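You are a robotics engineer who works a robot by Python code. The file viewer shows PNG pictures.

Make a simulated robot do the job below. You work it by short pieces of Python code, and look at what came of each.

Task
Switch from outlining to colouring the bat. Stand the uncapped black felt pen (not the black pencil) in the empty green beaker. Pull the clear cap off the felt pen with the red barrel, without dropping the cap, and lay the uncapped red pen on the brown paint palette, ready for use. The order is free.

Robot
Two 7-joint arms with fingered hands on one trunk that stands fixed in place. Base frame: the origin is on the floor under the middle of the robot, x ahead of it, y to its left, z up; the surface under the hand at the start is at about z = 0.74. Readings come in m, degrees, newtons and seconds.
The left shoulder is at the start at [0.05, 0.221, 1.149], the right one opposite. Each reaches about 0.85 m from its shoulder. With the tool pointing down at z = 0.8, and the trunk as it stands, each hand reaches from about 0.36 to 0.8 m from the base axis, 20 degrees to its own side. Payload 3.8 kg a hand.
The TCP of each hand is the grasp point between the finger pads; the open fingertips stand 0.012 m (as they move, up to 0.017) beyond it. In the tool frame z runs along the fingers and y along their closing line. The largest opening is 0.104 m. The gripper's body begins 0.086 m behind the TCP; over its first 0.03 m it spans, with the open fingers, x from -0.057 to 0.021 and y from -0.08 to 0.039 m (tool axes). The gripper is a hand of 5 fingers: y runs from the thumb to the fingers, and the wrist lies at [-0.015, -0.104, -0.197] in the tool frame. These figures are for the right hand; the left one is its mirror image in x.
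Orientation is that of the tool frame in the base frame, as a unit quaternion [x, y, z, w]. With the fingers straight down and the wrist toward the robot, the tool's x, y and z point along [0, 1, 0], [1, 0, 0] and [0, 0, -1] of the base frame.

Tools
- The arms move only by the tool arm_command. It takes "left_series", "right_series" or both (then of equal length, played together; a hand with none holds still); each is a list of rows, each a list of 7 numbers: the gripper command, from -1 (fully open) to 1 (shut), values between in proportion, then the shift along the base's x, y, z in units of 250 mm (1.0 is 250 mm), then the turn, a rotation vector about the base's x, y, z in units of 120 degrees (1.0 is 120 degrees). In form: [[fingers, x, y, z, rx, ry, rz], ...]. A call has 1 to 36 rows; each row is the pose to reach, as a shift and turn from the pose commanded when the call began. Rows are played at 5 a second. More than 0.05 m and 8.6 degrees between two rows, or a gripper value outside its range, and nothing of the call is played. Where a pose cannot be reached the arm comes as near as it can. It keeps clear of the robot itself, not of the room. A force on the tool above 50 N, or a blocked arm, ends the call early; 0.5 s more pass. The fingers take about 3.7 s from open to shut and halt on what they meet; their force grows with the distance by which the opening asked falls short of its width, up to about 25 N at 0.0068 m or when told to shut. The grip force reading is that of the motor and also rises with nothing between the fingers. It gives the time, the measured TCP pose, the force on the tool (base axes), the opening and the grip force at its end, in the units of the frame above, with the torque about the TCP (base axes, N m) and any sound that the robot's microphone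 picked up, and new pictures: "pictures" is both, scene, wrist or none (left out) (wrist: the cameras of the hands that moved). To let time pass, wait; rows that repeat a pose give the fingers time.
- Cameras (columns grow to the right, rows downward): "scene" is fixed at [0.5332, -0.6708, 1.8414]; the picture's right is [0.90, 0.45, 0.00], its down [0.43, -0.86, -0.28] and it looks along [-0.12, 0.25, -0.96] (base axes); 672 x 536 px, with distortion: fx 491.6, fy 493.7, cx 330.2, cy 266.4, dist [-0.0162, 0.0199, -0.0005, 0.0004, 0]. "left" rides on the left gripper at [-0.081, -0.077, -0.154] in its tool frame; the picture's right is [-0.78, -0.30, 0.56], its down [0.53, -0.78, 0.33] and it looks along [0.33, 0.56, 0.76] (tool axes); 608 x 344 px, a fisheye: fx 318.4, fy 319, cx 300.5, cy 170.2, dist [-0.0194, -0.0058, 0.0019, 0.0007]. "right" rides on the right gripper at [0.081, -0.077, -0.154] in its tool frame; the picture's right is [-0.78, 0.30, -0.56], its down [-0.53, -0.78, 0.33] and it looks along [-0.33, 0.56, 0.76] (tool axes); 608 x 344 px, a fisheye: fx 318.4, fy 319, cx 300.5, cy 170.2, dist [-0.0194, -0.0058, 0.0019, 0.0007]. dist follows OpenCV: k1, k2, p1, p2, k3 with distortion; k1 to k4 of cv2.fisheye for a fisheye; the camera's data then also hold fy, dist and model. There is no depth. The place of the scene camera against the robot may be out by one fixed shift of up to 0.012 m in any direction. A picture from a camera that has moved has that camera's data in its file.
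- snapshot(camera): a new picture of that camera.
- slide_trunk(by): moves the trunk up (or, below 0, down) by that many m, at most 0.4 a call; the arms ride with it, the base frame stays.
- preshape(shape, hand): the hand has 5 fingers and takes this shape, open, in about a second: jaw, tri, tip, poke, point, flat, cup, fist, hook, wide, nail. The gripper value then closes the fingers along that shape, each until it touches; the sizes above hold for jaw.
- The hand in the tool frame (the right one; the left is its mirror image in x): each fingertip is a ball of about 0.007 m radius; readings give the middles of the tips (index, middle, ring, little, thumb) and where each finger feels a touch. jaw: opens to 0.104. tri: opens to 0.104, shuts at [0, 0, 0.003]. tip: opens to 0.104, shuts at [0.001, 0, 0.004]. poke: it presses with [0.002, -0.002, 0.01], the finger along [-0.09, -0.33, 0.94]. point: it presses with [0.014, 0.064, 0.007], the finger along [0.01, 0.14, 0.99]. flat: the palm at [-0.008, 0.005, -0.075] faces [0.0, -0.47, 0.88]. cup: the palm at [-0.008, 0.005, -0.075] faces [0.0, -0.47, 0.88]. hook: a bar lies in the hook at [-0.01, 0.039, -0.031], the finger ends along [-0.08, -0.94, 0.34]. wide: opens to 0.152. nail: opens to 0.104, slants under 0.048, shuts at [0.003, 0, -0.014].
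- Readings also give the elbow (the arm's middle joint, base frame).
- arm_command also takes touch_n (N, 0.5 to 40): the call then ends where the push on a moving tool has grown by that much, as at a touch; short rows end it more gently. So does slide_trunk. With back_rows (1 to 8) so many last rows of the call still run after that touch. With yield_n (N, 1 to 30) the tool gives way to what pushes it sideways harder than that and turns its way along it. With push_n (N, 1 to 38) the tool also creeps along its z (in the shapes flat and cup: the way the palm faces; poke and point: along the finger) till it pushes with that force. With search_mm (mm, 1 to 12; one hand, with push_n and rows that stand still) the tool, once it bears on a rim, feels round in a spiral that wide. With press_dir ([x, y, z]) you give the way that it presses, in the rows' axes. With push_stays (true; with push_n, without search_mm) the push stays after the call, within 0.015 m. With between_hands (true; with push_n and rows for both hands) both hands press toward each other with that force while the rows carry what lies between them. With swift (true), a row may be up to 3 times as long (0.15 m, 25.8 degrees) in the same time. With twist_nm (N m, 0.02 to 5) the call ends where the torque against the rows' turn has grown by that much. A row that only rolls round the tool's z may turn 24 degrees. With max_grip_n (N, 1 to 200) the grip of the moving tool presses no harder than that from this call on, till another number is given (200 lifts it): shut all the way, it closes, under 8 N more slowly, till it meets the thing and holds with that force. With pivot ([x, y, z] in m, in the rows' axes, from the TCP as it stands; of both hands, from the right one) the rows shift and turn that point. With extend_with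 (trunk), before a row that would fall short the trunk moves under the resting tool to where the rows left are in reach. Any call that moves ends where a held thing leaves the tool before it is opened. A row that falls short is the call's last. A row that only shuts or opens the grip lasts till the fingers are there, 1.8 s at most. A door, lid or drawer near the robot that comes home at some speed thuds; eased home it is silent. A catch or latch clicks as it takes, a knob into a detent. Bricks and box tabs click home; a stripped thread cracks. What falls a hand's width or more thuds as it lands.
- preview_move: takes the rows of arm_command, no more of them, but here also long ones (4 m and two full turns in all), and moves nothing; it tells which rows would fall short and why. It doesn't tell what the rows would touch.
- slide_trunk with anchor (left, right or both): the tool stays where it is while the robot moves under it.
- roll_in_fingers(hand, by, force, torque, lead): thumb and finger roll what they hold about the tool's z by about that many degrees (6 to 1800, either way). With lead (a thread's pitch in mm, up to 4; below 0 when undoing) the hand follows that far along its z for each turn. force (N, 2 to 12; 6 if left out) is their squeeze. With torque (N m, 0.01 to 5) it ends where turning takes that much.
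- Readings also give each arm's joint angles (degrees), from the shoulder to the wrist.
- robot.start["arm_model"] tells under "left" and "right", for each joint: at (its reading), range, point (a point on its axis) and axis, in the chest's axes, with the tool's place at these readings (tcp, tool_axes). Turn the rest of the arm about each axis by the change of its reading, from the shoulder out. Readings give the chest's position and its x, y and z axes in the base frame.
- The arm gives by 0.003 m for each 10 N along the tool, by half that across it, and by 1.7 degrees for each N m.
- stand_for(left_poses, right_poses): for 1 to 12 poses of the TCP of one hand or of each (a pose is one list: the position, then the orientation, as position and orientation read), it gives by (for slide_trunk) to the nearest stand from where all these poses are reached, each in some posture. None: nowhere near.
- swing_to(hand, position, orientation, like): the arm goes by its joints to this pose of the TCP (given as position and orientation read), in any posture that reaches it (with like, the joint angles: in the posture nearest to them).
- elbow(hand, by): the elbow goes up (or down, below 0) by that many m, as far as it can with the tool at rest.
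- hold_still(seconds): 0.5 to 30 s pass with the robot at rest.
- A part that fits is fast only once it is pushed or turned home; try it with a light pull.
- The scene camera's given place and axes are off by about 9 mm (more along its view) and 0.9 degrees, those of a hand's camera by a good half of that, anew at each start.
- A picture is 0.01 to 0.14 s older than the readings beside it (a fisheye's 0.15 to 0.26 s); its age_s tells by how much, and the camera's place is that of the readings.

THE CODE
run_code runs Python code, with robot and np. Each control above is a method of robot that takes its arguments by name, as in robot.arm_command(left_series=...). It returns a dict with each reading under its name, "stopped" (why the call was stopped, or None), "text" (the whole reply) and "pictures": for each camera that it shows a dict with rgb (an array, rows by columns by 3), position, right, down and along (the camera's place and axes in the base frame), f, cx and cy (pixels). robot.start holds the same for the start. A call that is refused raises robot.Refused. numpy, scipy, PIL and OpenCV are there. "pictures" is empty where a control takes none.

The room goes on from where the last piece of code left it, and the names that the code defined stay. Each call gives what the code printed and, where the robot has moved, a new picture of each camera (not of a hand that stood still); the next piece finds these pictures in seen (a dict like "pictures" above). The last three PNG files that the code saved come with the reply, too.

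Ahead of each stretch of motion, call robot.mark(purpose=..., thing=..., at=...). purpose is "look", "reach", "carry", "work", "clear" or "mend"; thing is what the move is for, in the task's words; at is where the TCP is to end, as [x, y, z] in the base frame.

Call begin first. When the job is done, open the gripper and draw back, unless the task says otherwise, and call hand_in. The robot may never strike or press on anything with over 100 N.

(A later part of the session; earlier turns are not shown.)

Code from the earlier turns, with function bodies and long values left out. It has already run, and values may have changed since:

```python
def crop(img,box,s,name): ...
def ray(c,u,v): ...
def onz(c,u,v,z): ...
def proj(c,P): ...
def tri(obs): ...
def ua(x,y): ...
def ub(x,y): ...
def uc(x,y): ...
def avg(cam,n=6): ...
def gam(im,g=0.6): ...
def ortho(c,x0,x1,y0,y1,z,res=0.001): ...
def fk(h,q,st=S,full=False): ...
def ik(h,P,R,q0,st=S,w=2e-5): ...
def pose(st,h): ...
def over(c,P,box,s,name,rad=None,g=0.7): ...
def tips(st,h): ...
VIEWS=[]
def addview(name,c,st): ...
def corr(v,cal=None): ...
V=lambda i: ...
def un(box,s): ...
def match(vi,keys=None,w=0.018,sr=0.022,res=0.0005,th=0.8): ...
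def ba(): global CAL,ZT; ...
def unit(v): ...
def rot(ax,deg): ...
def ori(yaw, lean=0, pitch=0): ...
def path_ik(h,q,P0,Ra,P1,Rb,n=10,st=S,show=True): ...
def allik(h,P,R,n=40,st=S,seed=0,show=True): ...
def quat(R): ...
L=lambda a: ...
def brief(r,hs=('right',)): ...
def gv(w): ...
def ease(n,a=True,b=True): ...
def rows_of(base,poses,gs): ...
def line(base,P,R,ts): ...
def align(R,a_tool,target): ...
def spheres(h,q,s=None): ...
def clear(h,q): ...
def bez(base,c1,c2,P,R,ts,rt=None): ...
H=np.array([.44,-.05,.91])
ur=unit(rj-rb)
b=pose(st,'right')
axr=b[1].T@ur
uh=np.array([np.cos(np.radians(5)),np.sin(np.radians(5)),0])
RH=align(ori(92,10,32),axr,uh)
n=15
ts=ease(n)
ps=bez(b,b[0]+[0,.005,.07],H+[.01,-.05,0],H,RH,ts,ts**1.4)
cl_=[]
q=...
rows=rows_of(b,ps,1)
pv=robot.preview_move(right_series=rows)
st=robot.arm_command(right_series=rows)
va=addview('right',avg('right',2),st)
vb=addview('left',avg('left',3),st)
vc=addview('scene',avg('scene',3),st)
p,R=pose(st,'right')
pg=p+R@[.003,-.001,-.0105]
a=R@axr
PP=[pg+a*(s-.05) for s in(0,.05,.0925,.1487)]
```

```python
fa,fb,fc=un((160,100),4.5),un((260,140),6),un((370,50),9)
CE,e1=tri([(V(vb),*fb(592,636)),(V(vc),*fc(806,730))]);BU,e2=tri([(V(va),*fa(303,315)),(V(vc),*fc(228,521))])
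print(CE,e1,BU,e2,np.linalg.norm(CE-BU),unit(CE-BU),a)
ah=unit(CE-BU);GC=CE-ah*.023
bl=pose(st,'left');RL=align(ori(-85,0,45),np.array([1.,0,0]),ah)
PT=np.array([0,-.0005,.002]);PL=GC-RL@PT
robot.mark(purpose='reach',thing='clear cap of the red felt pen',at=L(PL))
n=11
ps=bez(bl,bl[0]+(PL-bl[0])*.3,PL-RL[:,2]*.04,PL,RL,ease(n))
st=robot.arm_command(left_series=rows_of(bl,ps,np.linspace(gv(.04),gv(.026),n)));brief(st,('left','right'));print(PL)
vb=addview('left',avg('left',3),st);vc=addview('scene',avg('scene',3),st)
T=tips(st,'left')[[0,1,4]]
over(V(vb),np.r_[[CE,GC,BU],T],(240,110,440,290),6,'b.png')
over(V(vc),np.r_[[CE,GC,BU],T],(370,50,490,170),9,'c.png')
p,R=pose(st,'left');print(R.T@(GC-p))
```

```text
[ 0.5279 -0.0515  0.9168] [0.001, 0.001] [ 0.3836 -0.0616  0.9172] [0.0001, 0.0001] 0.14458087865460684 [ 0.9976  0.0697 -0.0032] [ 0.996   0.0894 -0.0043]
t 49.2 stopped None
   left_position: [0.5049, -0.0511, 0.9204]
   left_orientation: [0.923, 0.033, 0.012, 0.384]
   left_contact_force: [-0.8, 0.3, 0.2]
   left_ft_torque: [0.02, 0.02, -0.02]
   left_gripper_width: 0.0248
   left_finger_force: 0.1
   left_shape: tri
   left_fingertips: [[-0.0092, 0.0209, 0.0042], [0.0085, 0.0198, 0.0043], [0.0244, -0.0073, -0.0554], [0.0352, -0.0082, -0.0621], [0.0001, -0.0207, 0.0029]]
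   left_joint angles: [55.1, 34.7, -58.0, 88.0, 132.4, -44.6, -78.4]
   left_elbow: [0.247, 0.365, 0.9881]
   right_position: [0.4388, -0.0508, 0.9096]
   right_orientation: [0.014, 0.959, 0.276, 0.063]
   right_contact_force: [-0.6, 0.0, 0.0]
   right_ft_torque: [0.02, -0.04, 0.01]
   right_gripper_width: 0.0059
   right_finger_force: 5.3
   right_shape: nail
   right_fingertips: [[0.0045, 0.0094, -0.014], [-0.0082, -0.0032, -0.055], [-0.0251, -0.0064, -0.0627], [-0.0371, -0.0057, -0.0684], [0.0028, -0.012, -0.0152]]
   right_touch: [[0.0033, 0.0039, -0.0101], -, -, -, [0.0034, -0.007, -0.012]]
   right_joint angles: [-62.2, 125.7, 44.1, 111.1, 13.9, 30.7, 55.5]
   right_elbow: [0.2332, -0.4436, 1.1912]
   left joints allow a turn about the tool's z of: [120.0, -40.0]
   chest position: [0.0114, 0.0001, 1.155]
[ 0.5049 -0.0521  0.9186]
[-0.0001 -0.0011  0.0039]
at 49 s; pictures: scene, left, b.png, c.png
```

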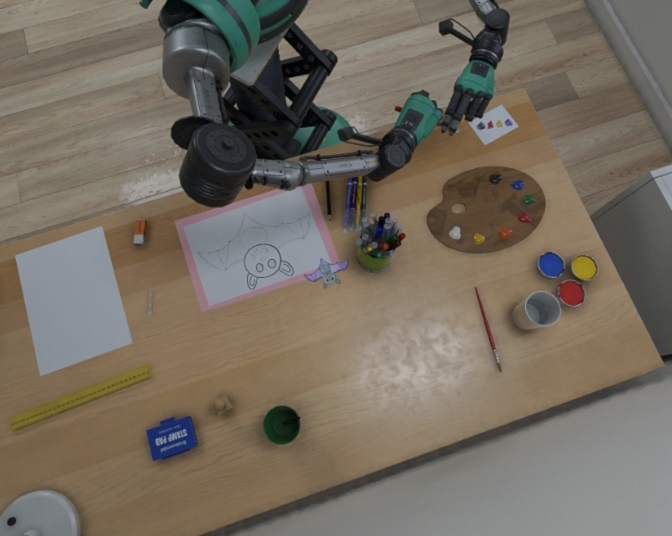

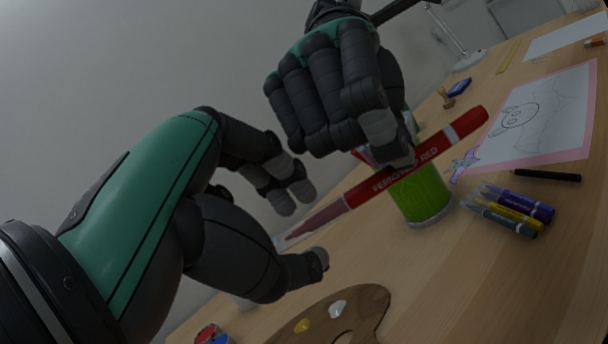

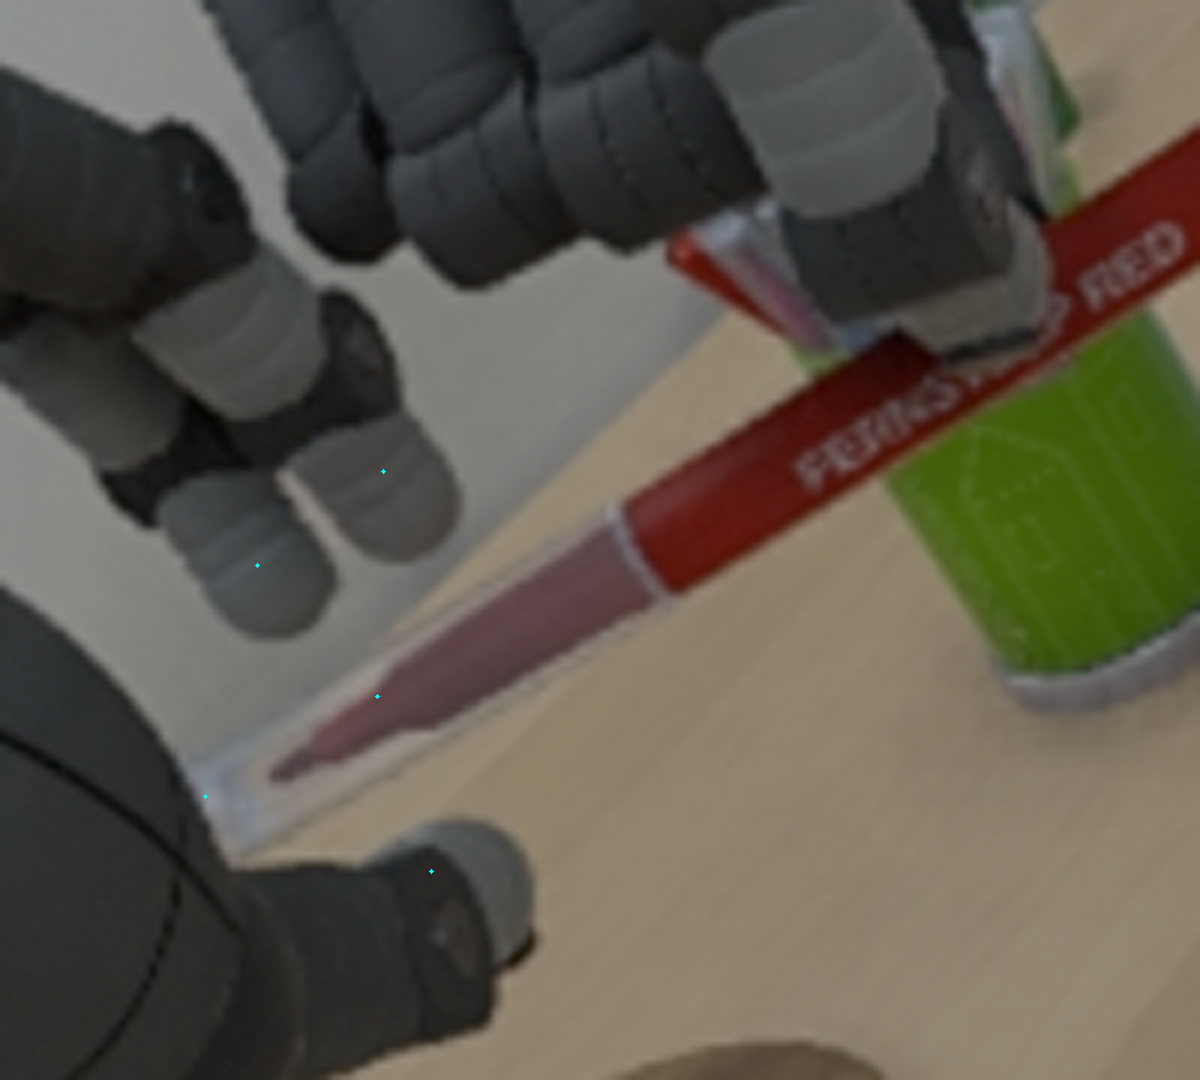

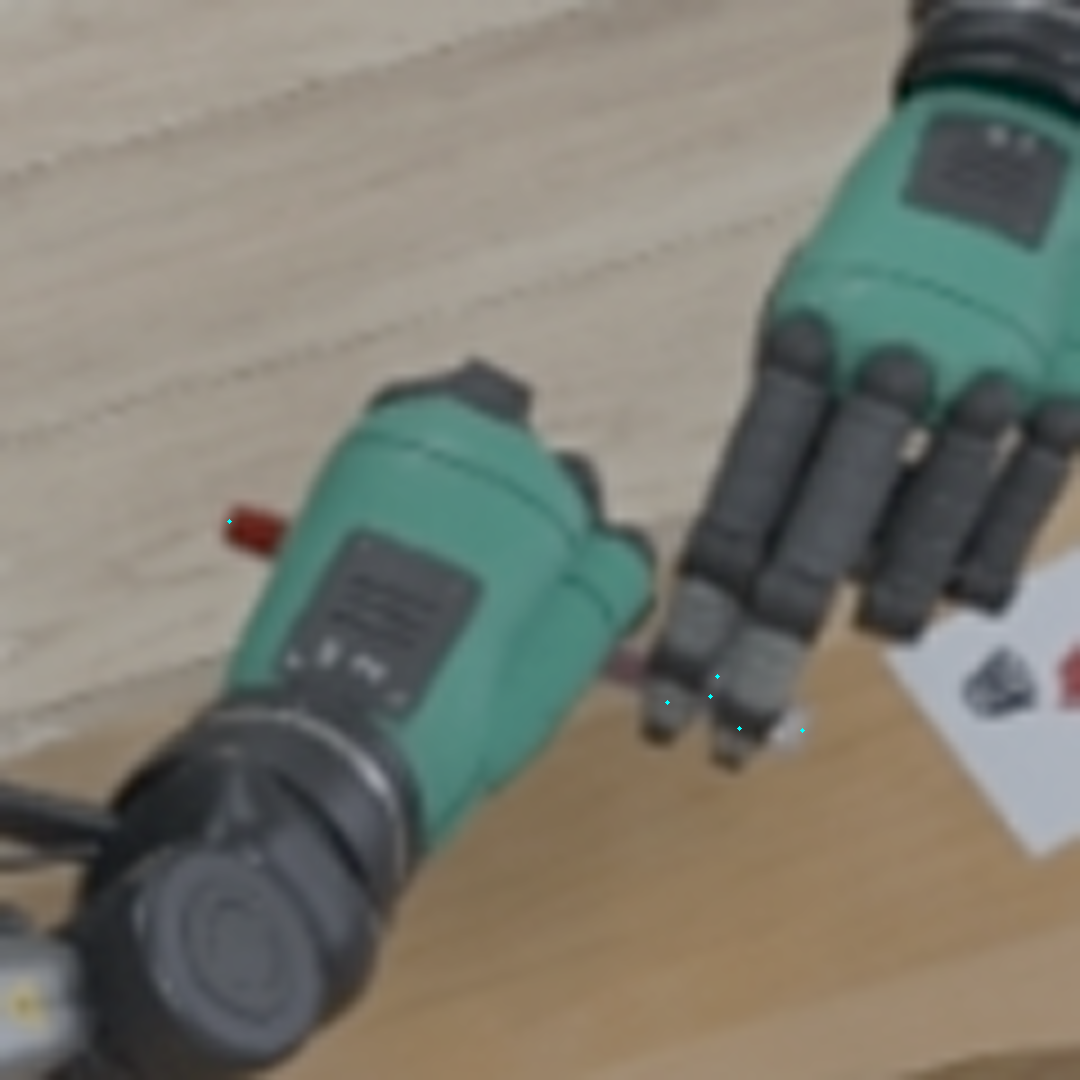

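```python
fb2=un((240,110),6)
vprev=[i for i,v_ in enumerate(VIEWS) if v_['name']=='left'][-2]
J,e=tri([(V(vb),*fb2(645,550)),(V(vprev),*fb(895,458))]);print('junction in left tool',R.T@(J-p),e)
NB,e=tri([(V(vb),*fb2(272,778)),(V(vprev),*fb(640,607))]);print('nib',R.T@(NB-p),e)
d=R@np.array([0,0,.0015])
robot.mark(purpose='work',thing='pull the clear cap off the red felt pen',at=L(PL+ah*.06))
st=robot.arm_command(left_series=[[gv(.02)]+L(d/.25)+[0,0,0]]+[[1]+L(d/.25)+[0,0,0]]*2,max_grip_n=18);brief(st,('left','right'))
crop(gam(avg('left',2)['rgb']),(240,80,500,290),5,'b.png')
crop(gam(avg('right',2)['rgb']),(160,100,400,320),4.5,'a.png')
```

```text
junction in left tool [-0.032  -0.0005  0.0062] [0.0014, 0.0014]
nib [ 0.0129 -0.0025  0.0025] [0.0014, 0.0014]
t 51.1 stopped None
   left_position: [0.5063, -0.0522, 0.9181]
   left_orientation: [0.922, 0.031, 0.011, 0.385]
   left_contact_force: [-0.7, 0.2, 0.0]
   left_mean force: [0.07, 0.03, -0.39]
   left_ft_torque: [-0.01, -0.02, 0.0]
   left_gripper_width: 0.0061
   left_finger_force: 18.0
   left_shape: tri
   left_fingertips: [[-0.0094, 0.0097, 0.004], [0.0093, 0.0103, 0.0043], [0.0251, -0.0062, -0.0617], [0.0359, -0.0082, -0.0667], [0.0004, -0.0107, 0.0033]]
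   left_touch: [[-0.0088, 0.0057, 0.0037], [0.009, 0.0052, 0.0038], -, -, [-0.0006, -0.0059, 0.0022]]
   left_joint angles: [55.1, 34.4, -57.9, 87.6, 132.3, -44.7, -78.6]
   left_elbow: [0.2459, 0.3659, 0.9873]
   right_position: [0.4388, -0.0507, 0.9097]
   right_orientation: [0.014, 0.959, 0.276, 0.063]
   right_contact_force: [-0.1, 0.0, -0.2]
   right_mean force: [0.44, 0.04, -0.15]
   right_ft_torque: [0.0, -0.01, 0.0]
   right_gripper_width: 0.0058
   right_finger_force: 3.5
   right_shape: nail
   right_fingertips: [[0.0033, 0.0081, -0.0145], [-0.0078, -0.0031, -0.0561], [-0.0246, -0.0051, -0.0644], [-0.037, -0.0059, -0.0697], [0.003, -0.0133, -0.0157]]
   right_touch: [[0.0022, 0.0032, -0.0101], -, -, -, [0.0026, -0.0063, -0.0114]]
   right_joint angles: [-62.2, 125.7, 44.1, 111.0, 13.9, 30.8, 55.5]
   right_elbow: [0.2332, -0.4436, 1.1912]
   left joints allow a turn about the tool's z of: [120.0, -40.0]
   chest position: [0.0114, 0.0002, 1.155]
at 51 s; pictures: scene, left, b.png, a.png
```

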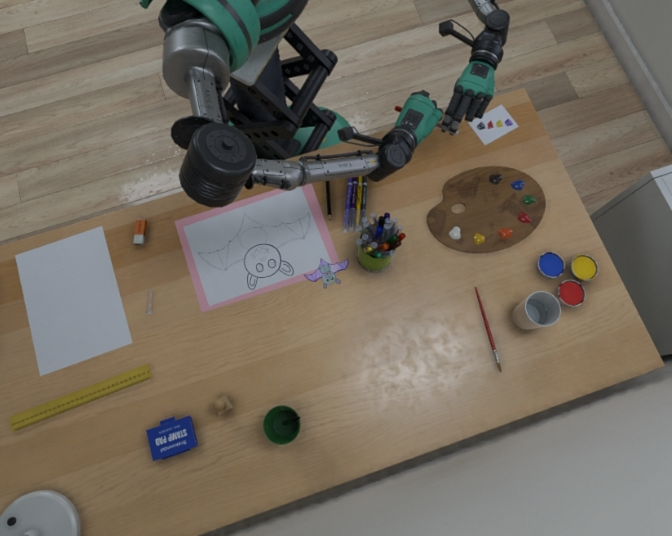

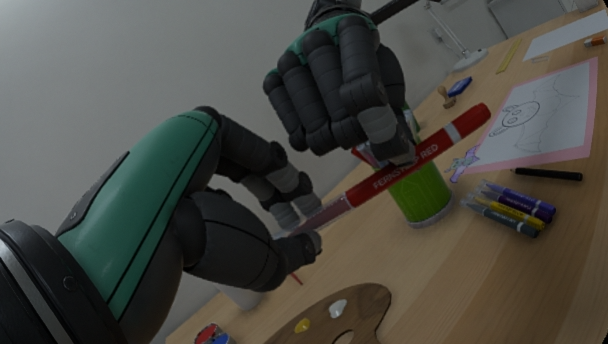

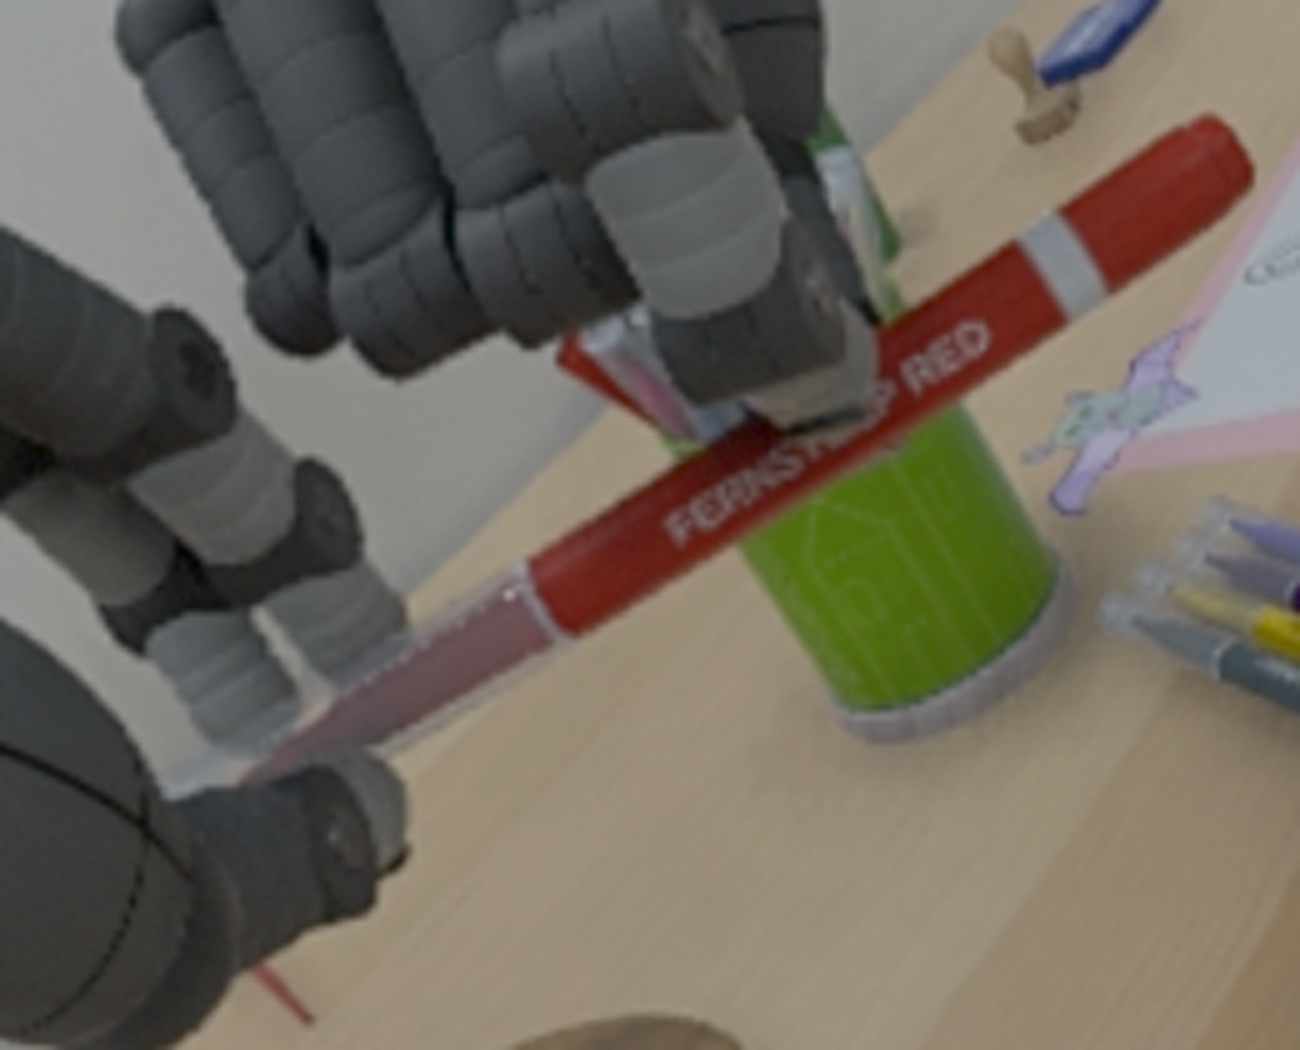

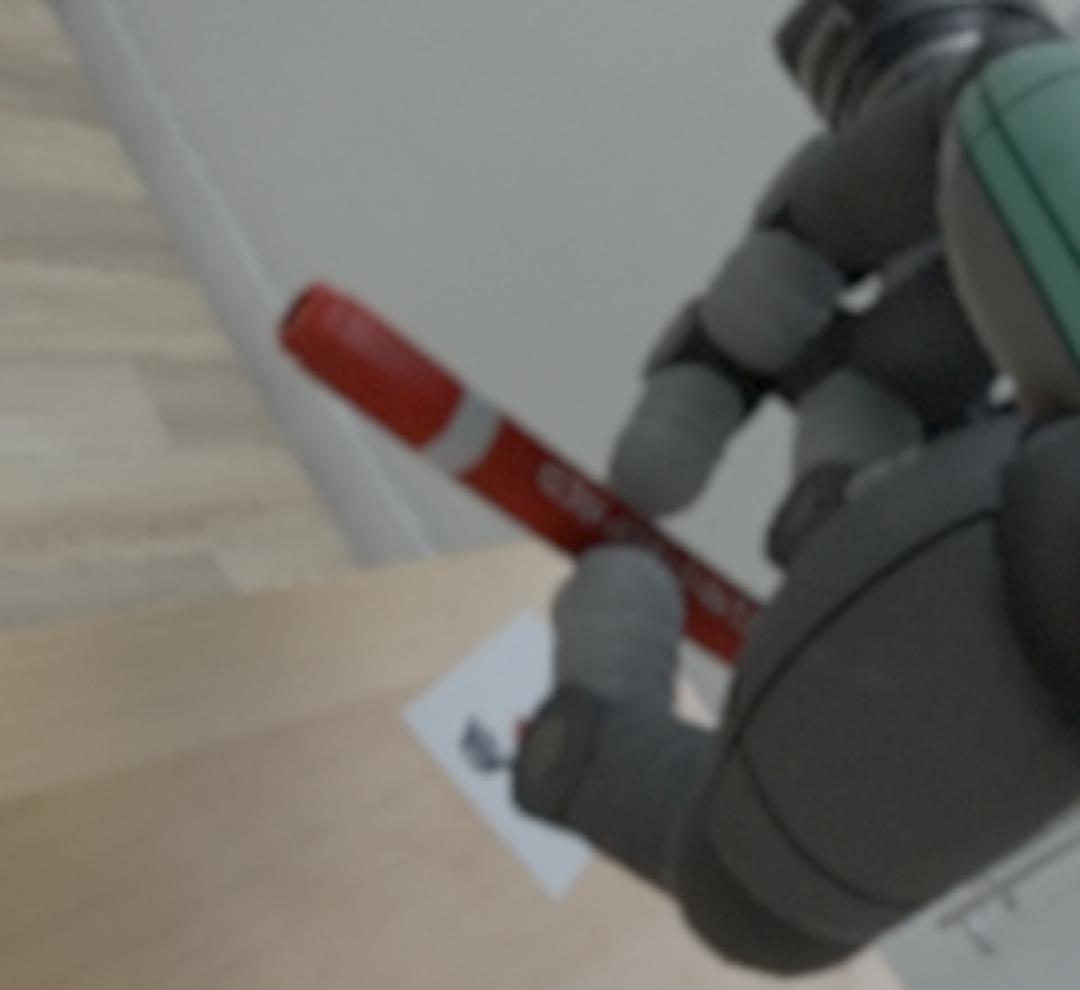

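```python
p,R=pose(st,'right');d=L(R@np.array([0,-.0012,.0045])/.25)
g=gv(.015)
st=robot.arm_command(right_series=[[g,0,0,0,0,0,0]]*2+[[g]+d+[0,0,0]]*3+[[1]+d+[0,0,0]]*2,max_grip_n=18);brief(st,('left','right'))
crop(gam(avg('left',2)['rgb']),(240,80,500,290),5,'b.png')
crop(gam(avg('right',2)['rgb']),(160,100,400,320),4.5,'a.png')
```

```text
t 54.3 stopped None
   left_position: [0.5061, -0.0523, 0.9183]
   left_orientation: [0.922, 0.033, 0.011, 0.385]
   left_contact_force: [-0.2, -0.7, 0.1]
   left_mean force: [0.0, 0.18, 0.01]
   left_ft_torque: [-0.04, -0.02, 0.04]
   left_gripper_width: 0.0061
   left_finger_force: 18.4
   left_shape: tri
   left_fingertips: [[-0.0094, 0.0097, 0.004], [0.0093, 0.0103, 0.0043], [0.0249, -0.0043, -0.065], [0.037, -0.006, -0.0702], [0.0004, -0.0107, 0.0033]]
   left_touch: [[-0.0088, 0.0059, 0.0039], [0.0094, 0.0054, 0.0049], -, -, [0.0001, -0.0058, 0.0021]]
   left_joint angles: [54.9, 34.3, -57.9, 87.3, 132.4, -44.7, -78.8]
   left_elbow: [0.2453, 0.3646, 0.9855]
   right_position: [0.4388, -0.0493, 0.9038]
   right_orientation: [0.014, 0.959, 0.276, 0.063]
   right_contact_force: [1.5, 0.4, -0.9]
   right_mean force: [0.28, 0.08, 0.03]
   right_ft_torque: [0.04, -0.03, 0.02]
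   right_gripper_width: 0.0061
   right_finger_force: 17.8
   right_shape: nail
   right_fingertips: [[0.0043, 0.0081, -0.0142], [-0.0082, -0.0045, -0.0538], [-0.0255, -0.0068, -0.0631], [-0.0365, -0.0075, -0.0677], [0.0026, -0.0102, -0.0168]]
   right_touch: [[0.0044, 0.0041, -0.016], -, -, -, [0.0031, -0.0053, -0.019]]
   right_joint angles: [-62.0, 127.3, 42.5, 110.4, 17.7, 30.9, 51.9]
   right_elbow: [0.2365, -0.4404, 1.195]
   right joints allow a turn about the tool's z of: [30.0, -100.0]
   chest position: [0.0104, 0.0002, 1.1554]
at 54 s; pictures: scene, right, b.png, a.png
```

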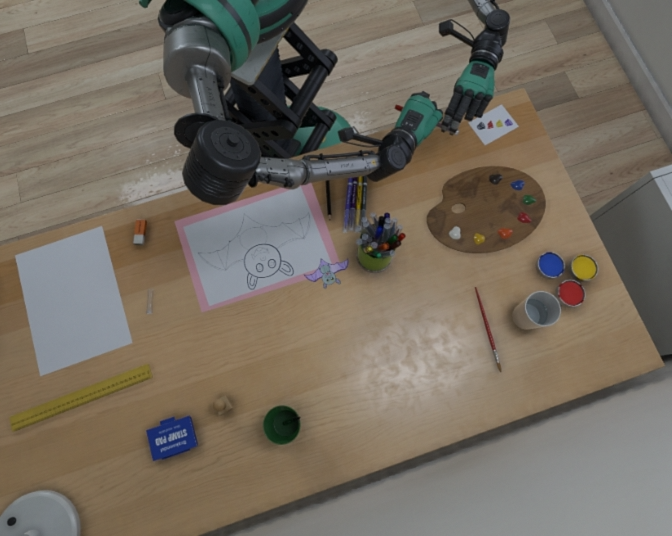

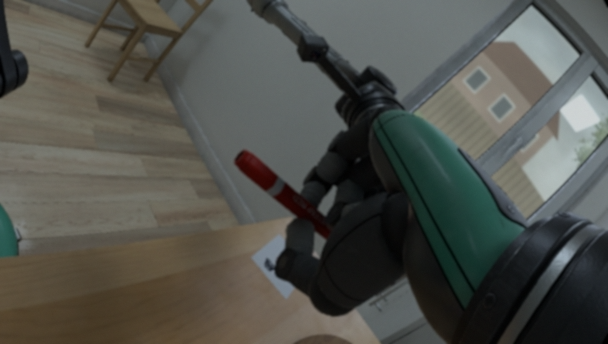

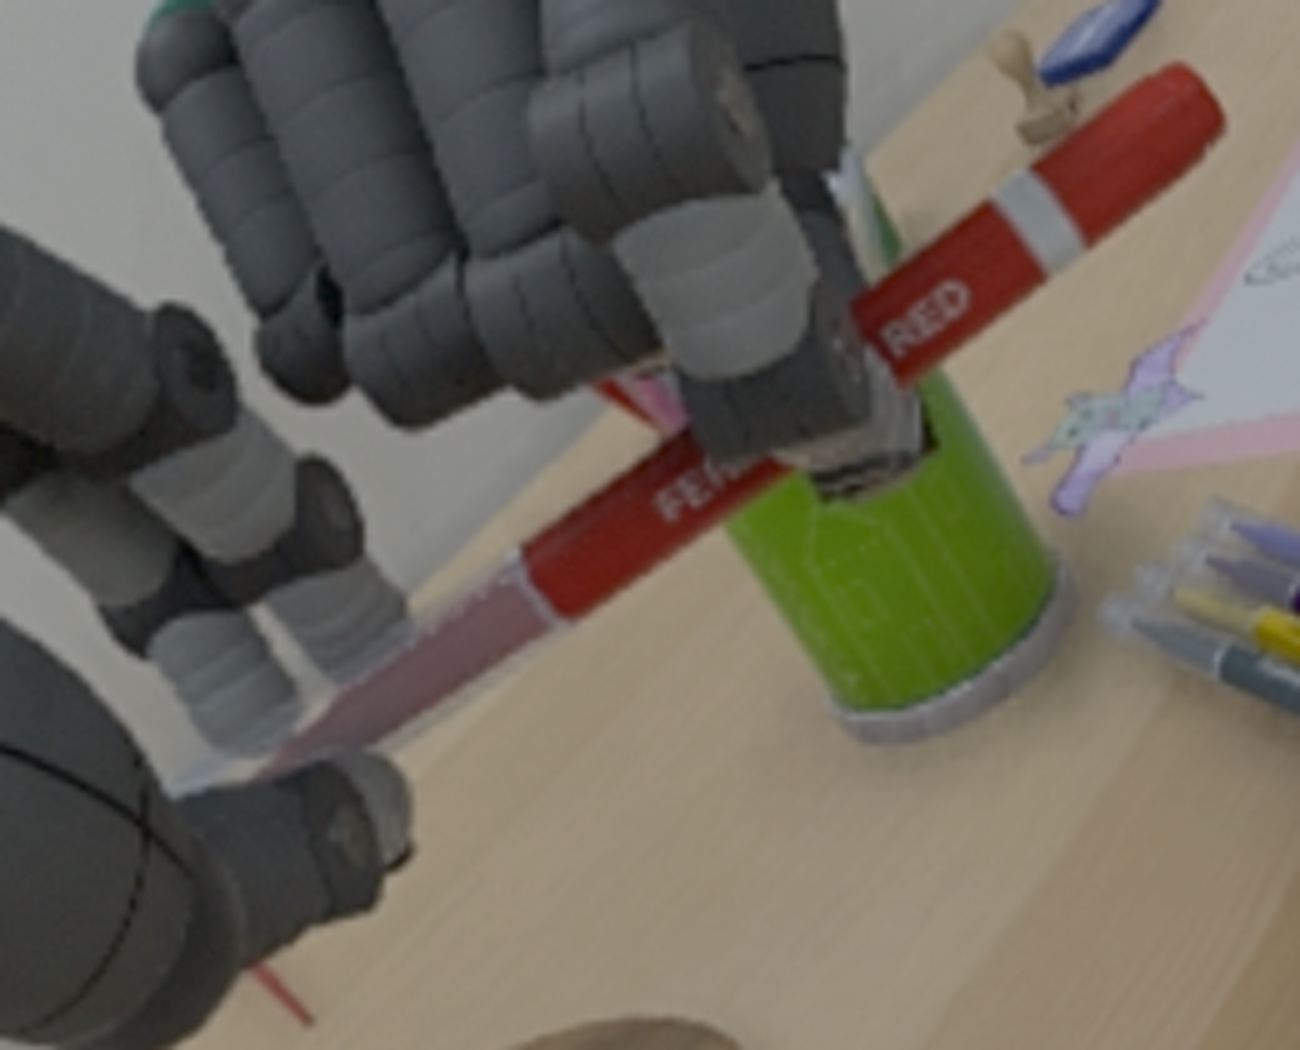

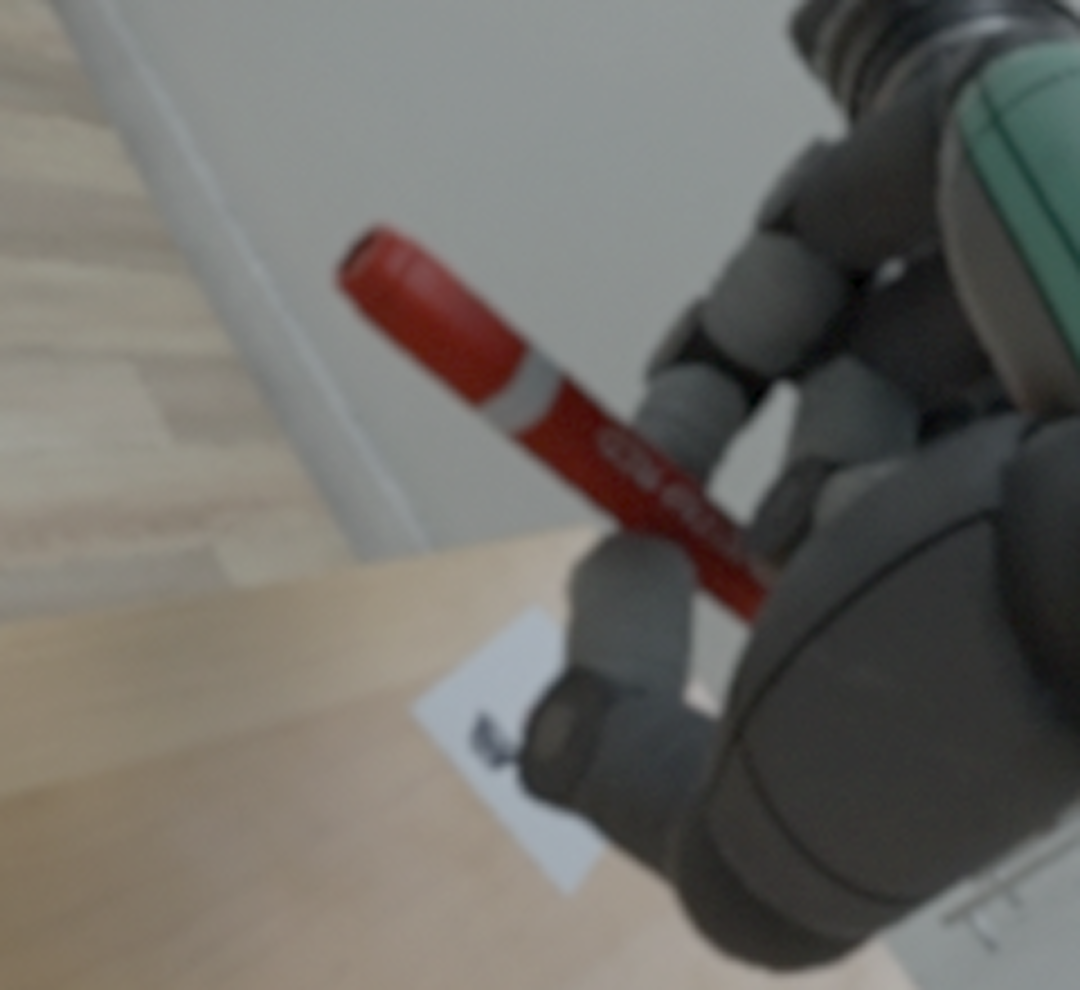

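```python
p,R=pose(st,'right');pl,Rl=pose(st,'left')
A=p+R@[.0037,-.0006,-.018];B=pl+Rl@[0,0,.0035];print(A,B,unit(B-A))
va=addview('right',avg('right',1),st);vb=addview('left',avg('left',1),st)
fb3=un((240,80),5)
BU2,e=tri([(V(va),*fa(358,255)),(V(vb),*fb3(1203,90))]);print(BU2,e,unit(B-BU2))
ap=unit(unit(B-A)+unit(B-BU2))
st=robot.arm_command(left_series=[[1]+L(ap*s/.25)+[0,0,0] for s in(.002,.004,.006,.008,.0105,.013,.016,.019)]);brief(st,('left','right'))
crop(gam(avg('left',2)['rgb']),(260,60,540,290),4.5,'b.png')
crop(gam(avg('right',2)['rgb']),(160,100,400,320),4.5,'a.png')
```

```text
[ 0.4328 -0.0591  0.9182] [ 0.5063 -0.0548  0.9158] [ 0.9978  0.0583 -0.0318]
[ 0.3825 -0.0625  0.9232] [0.0014, 0.0014] [ 0.9963  0.0622 -0.0594]
t 56.4 stopped None
   left_position: [0.5251, -0.0524, 0.917]
   left_orientation: [0.923, 0.033, 0.011, 0.384]
   left_contact_force: [-0.4, -0.7, 0.0]
   left_ft_torque: [0.01, 0.02, 0.01]
   left_gripper_width: 0.0051
   left_finger_force: 17.6
   left_shape: tri
   left_fingertips: [[-0.0094, 0.0097, 0.004], [0.0087, 0.0093, 0.0037], [0.0254, -0.0046, -0.066], [0.0375, -0.0052, -0.0707], [0.0004, -0.0107, 0.0033]]
   left_touch: [[-0.0083, 0.0055, 0.0039], [0.0089, 0.0053, 0.0053], -, -, [0.0006, -0.0058, 0.0031]]
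   left_joint angles: [56.3, 31.3, -57.2, 81.7, 132.4, -47.6, -80.1]
   left_elbow: [0.2547, 0.352, 0.9869]
   right_position: [0.4389, -0.0493, 0.9042]
   right_orientation: [0.014, 0.959, 0.276, 0.063]
   right_contact_force: [1.0, -0.4, -0.6]
   right_ft_torque: [-0.02, 0.01, -0.05]
   right_gripper_width: 0.0
   right_finger_force: 17.6
   right_shape: nail
   right_fingertips: [[0.0046, 0.0045, -0.0133], [-0.0097, -0.0039, -0.0506], [-0.0256, -0.0072, -0.0577], [-0.0365, -0.0083, -0.0643], [0.0031, -0.0072, -0.0156]]
   right_touch: [-, [-0.007, 0.0056, -0.026], -, -, -]
   right_joint angles: [-61.9, 127.3, 42.4, 110.5, 17.6, 30.9, 52.0]
   right_elbow: [0.2365, -0.4404, 1.195]
   left joints allow a turn about the tool's z of: [120.0, -40.0]
   chest position: [0.0104, 0.0001, 1.1554]
   heard: pop
at 56 s; pictures: scene, right, left, b.png, a.png
```

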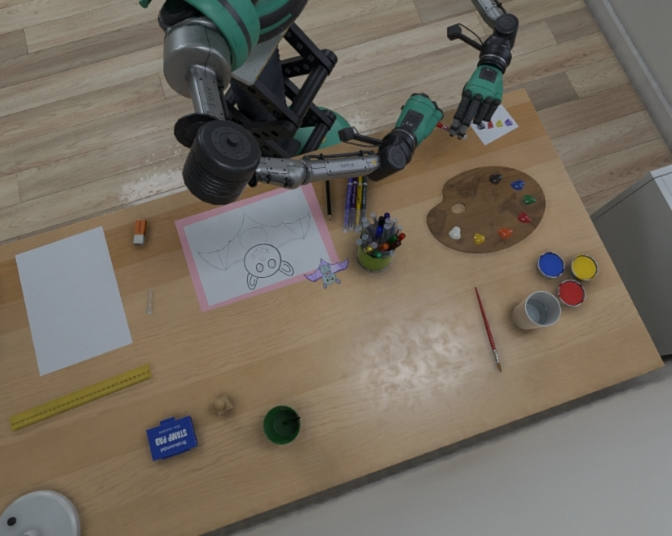

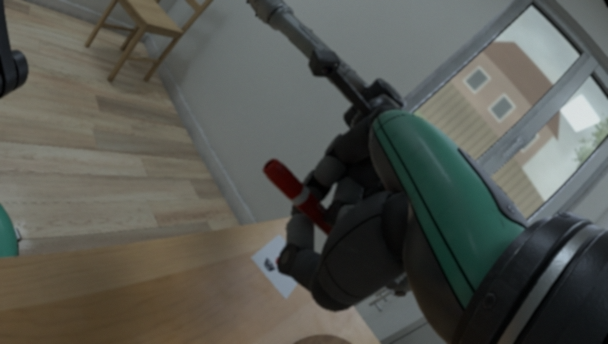

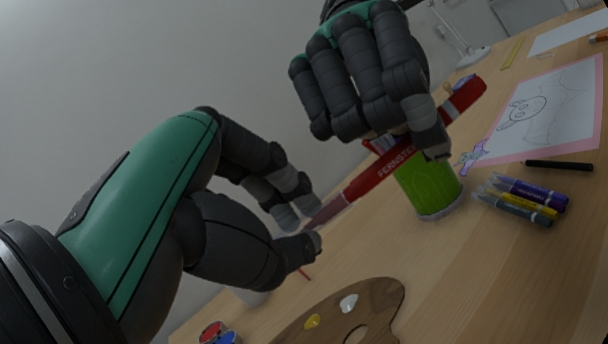

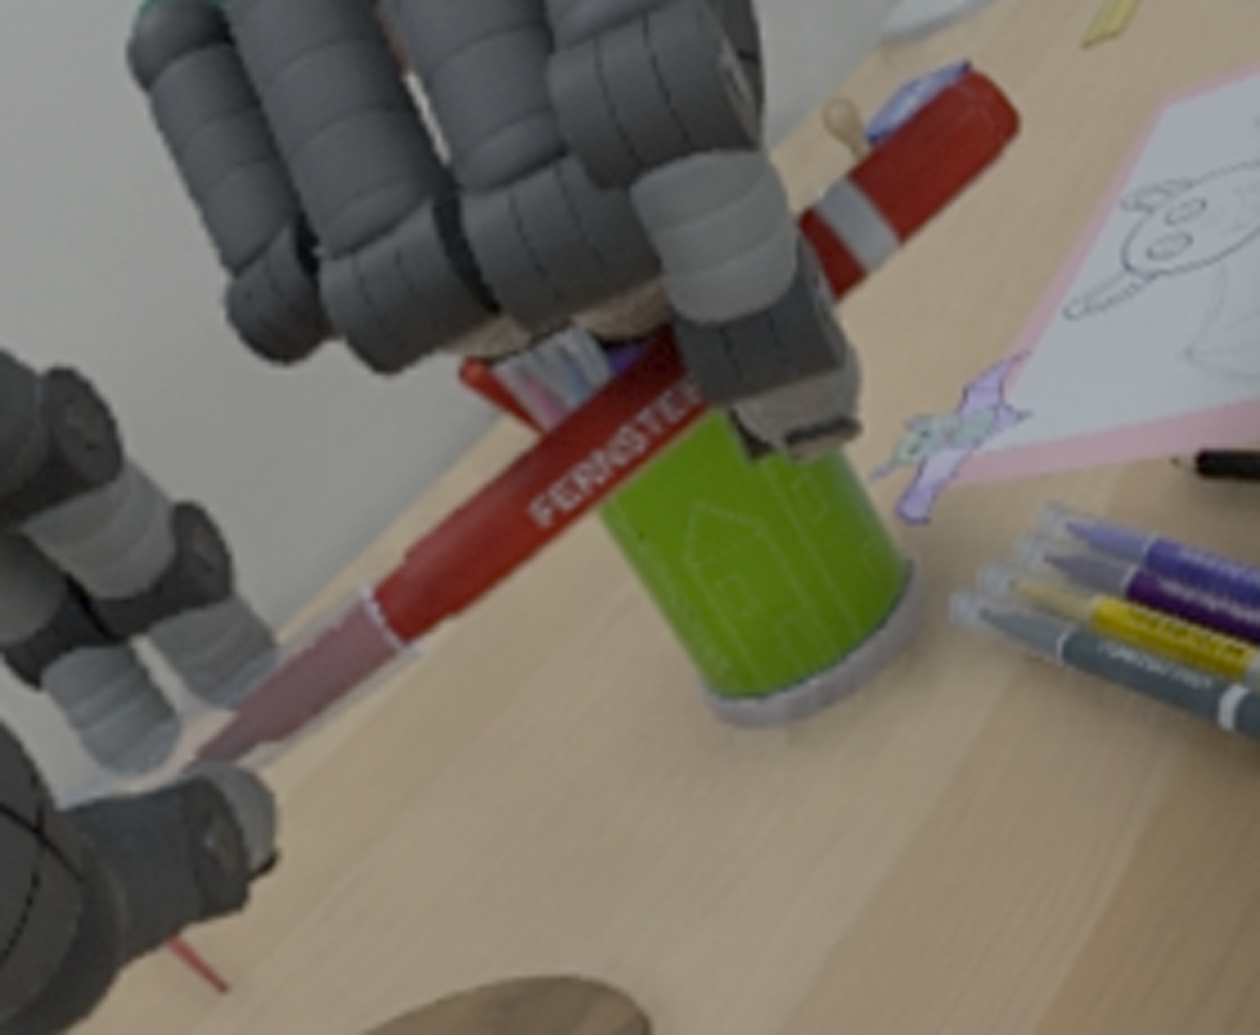

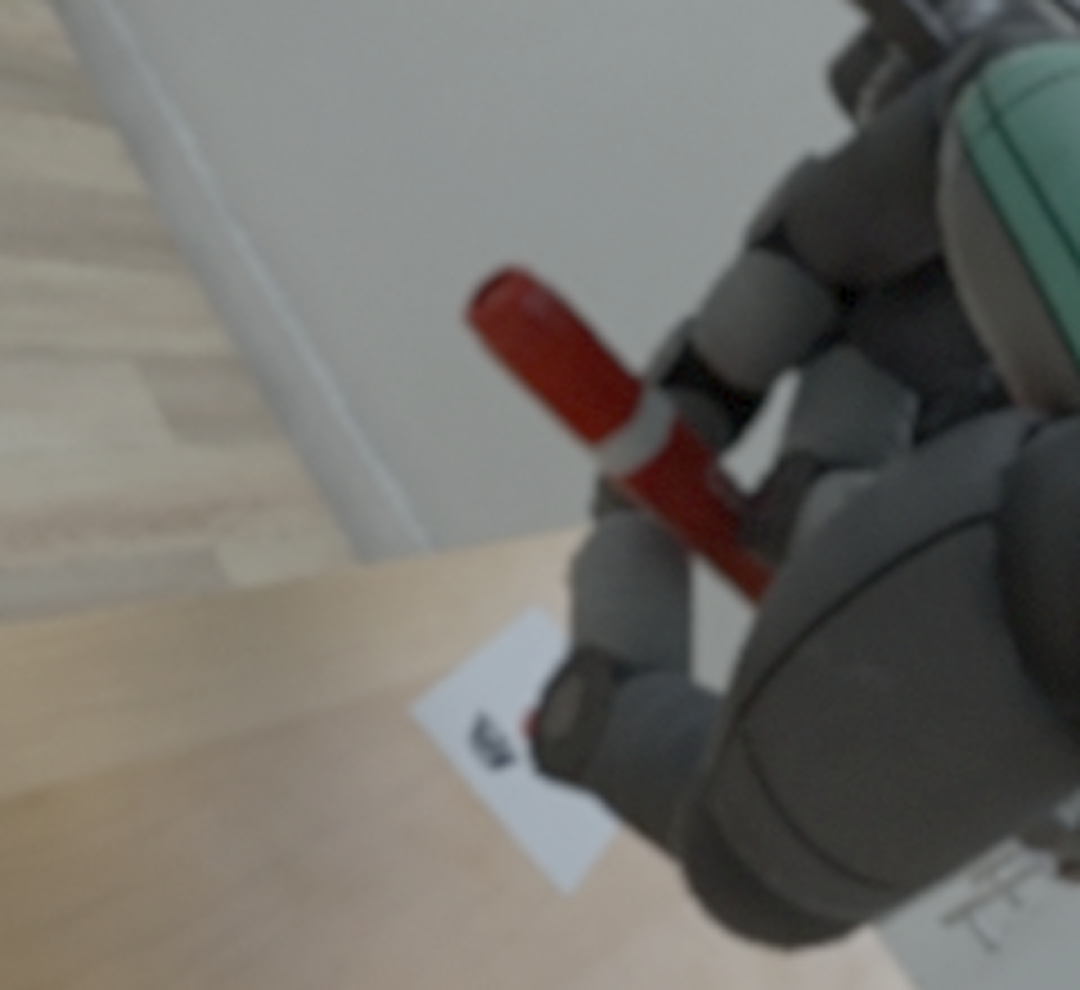

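```python
p,R=pose(st,'right');pl,Rl=pose(st,'left')
va=addview('right',avg('right',2),st);vb=addview('left',avg('left',2),st)
fb4=un((260,60),4.5)
BU3,e=tri([(V(va),*fa(495,290)),(V(vb),*fb4(997,92))]);B=pl+Rl@[0,0,.004]
ap=unit(B-BU3);print(BU3,e,ap)
for s in(.038,.055): print(s,R.T@(BU3+ap*s-p))
# the same estimate for the earlier, felt grip (felt at y -0.0006, z -0.018)
s0=VIEWS[va-2]['st'];p0,R0_=pose(s0,'right');pl0,Rl0=pose(s0,'left');a0=unit(pl0+Rl0@[0,0,.0035]-BU2);print(R0_.T@(BU2+a0*.05-p0))
print('axis in right tool',R.T@ap,'in left',Rl.T@ap)
over(V(vb),[BU3+ap*s for s in(0,.038,.055,.09,.136)],(260,60,540,290),4.5,'b.png')
over(V(va),[BU3+ap*s for s in(0,.038,.055,.09,.136)],(160,100,400,320),4.5,'a.png')
```

```text
[ 0.3958 -0.0633  0.9305] [0.0014, 0.0014] [ 0.9902  0.0618 -0.1249]
0.038 [ 0.0022  0.0016 -0.0249]
0.055 [-0.0142  0.0012 -0.0204]
[ 0.0039  0.0002 -0.02  ]
axis in right tool [-0.9641 -0.0218  0.2648] in left [ 0.9928 -0.0801  0.0895]
at 56 s; pictures: b.png, a.png
```

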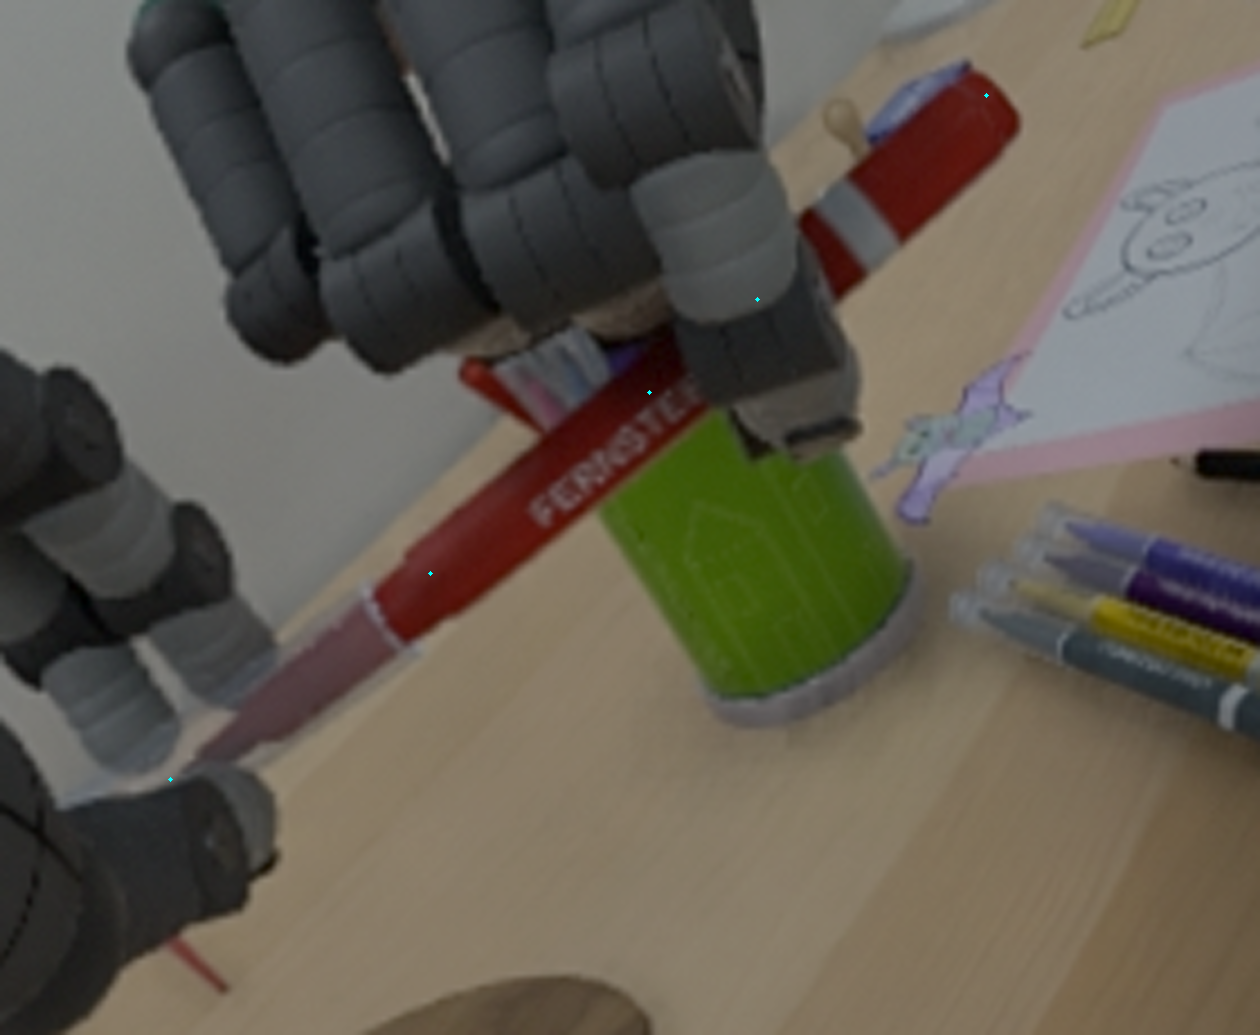

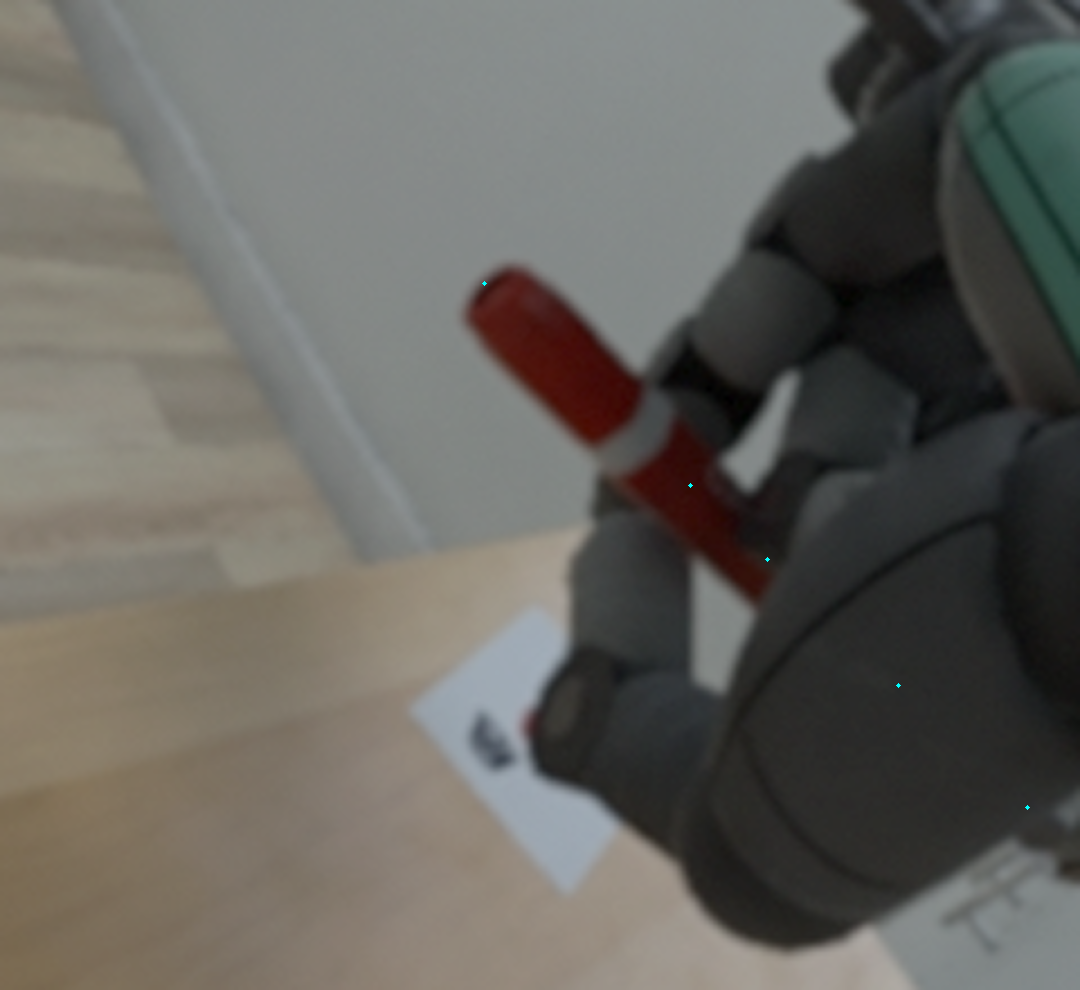

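```python
tgt=R.T@(BU3+ap*.053-p)+[0,-.0008,.002]
dv=R@(tgt-np.array([.0035,-.001,-.0145]));print(dv)
robot.mark(purpose='mend',thing='grip the red barrel anew after it slipped in the pinch',at=L(p+dv))
g=gv(.016)
st=robot.arm_command(right_series=[[g,0,0,0,0,0,0]]*2+[[g]+L(dv*t/.25)+[0,0,0] for t in(.3,.7,1,1)]);brief(st,('left','right'))
va=addview('right',avg('right',2),st);vb=addview('left',avg('left',2),st)
over(V(vb),[BU3+ap*s for s in(0,.038,.055,.09,.136)],(260,60,540,290),4.5,'b.png')
over(V(va),[BU3+ap*s for s in(0,.038,.055,.09,.136)],(160,100,400,320),4.5,'a.png')
```

```text
[ 0.015  -0.0021  0.0063]
t 58.3 stopped None
   left_position: [0.525, -0.0523, 0.9169]
   left_orientation: [0.923, 0.033, 0.012, 0.384]
   left_contact_force: [0.5, -0.6, -0.2]
   left_ft_torque: [-0.01, -0.03, 0.0]
   left_gripper_width: 0.0048
   left_finger_force: 18.5
   left_shape: tri
   left_fingertips: [[-0.0078, 0.0093, 0.0041], [0.0096, 0.01, 0.0048], [0.0254, -0.0046, -0.066], [0.0375, -0.0052, -0.0707], [0.001, -0.0108, 0.0035]]
   left_touch: [[-0.0085, 0.0057, 0.0046], [0.009, 0.0046, 0.0052], -, -, [0.0006, -0.0059, 0.0032]]
   left_joint angles: [56.3, 31.4, -57.2, 81.8, 132.4, -47.5, -80.0]
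   left_elbow: [0.2547, 0.352, 0.9869]
   right_position: [0.4564, -0.0505, 0.9136]
   right_orientation: [0.014, 0.959, 0.276, 0.063]
   right_contact_force: [0.1, -0.1, -0.7]
   right_ft_torque: [0.02, 0.0, 0.01]
   right_gripper_width: 0.0165
   right_finger_force: 0.0
   right_shape: nail
   right_fingertips: [[0.0029, 0.0152, -0.014], [-0.0089, -0.0051, -0.0465], [-0.0251, -0.0069, -0.055], [-0.0354, -0.0083, -0.062], [0.0015, -0.0164, -0.0155]]
   right_joint angles: [-59.7, 130.1, 40.7, 107.1, 20.7, 33.6, 51.7]
   right_elbow: [0.2455, -0.4319, 1.2072]
   right joints allow a turn about the tool's z of: [30.0, -90.0]
   chest position: [0.0105, 0.0001, 1.1552]
at 58 s; pictures: scene, right, b.png, a.png
```

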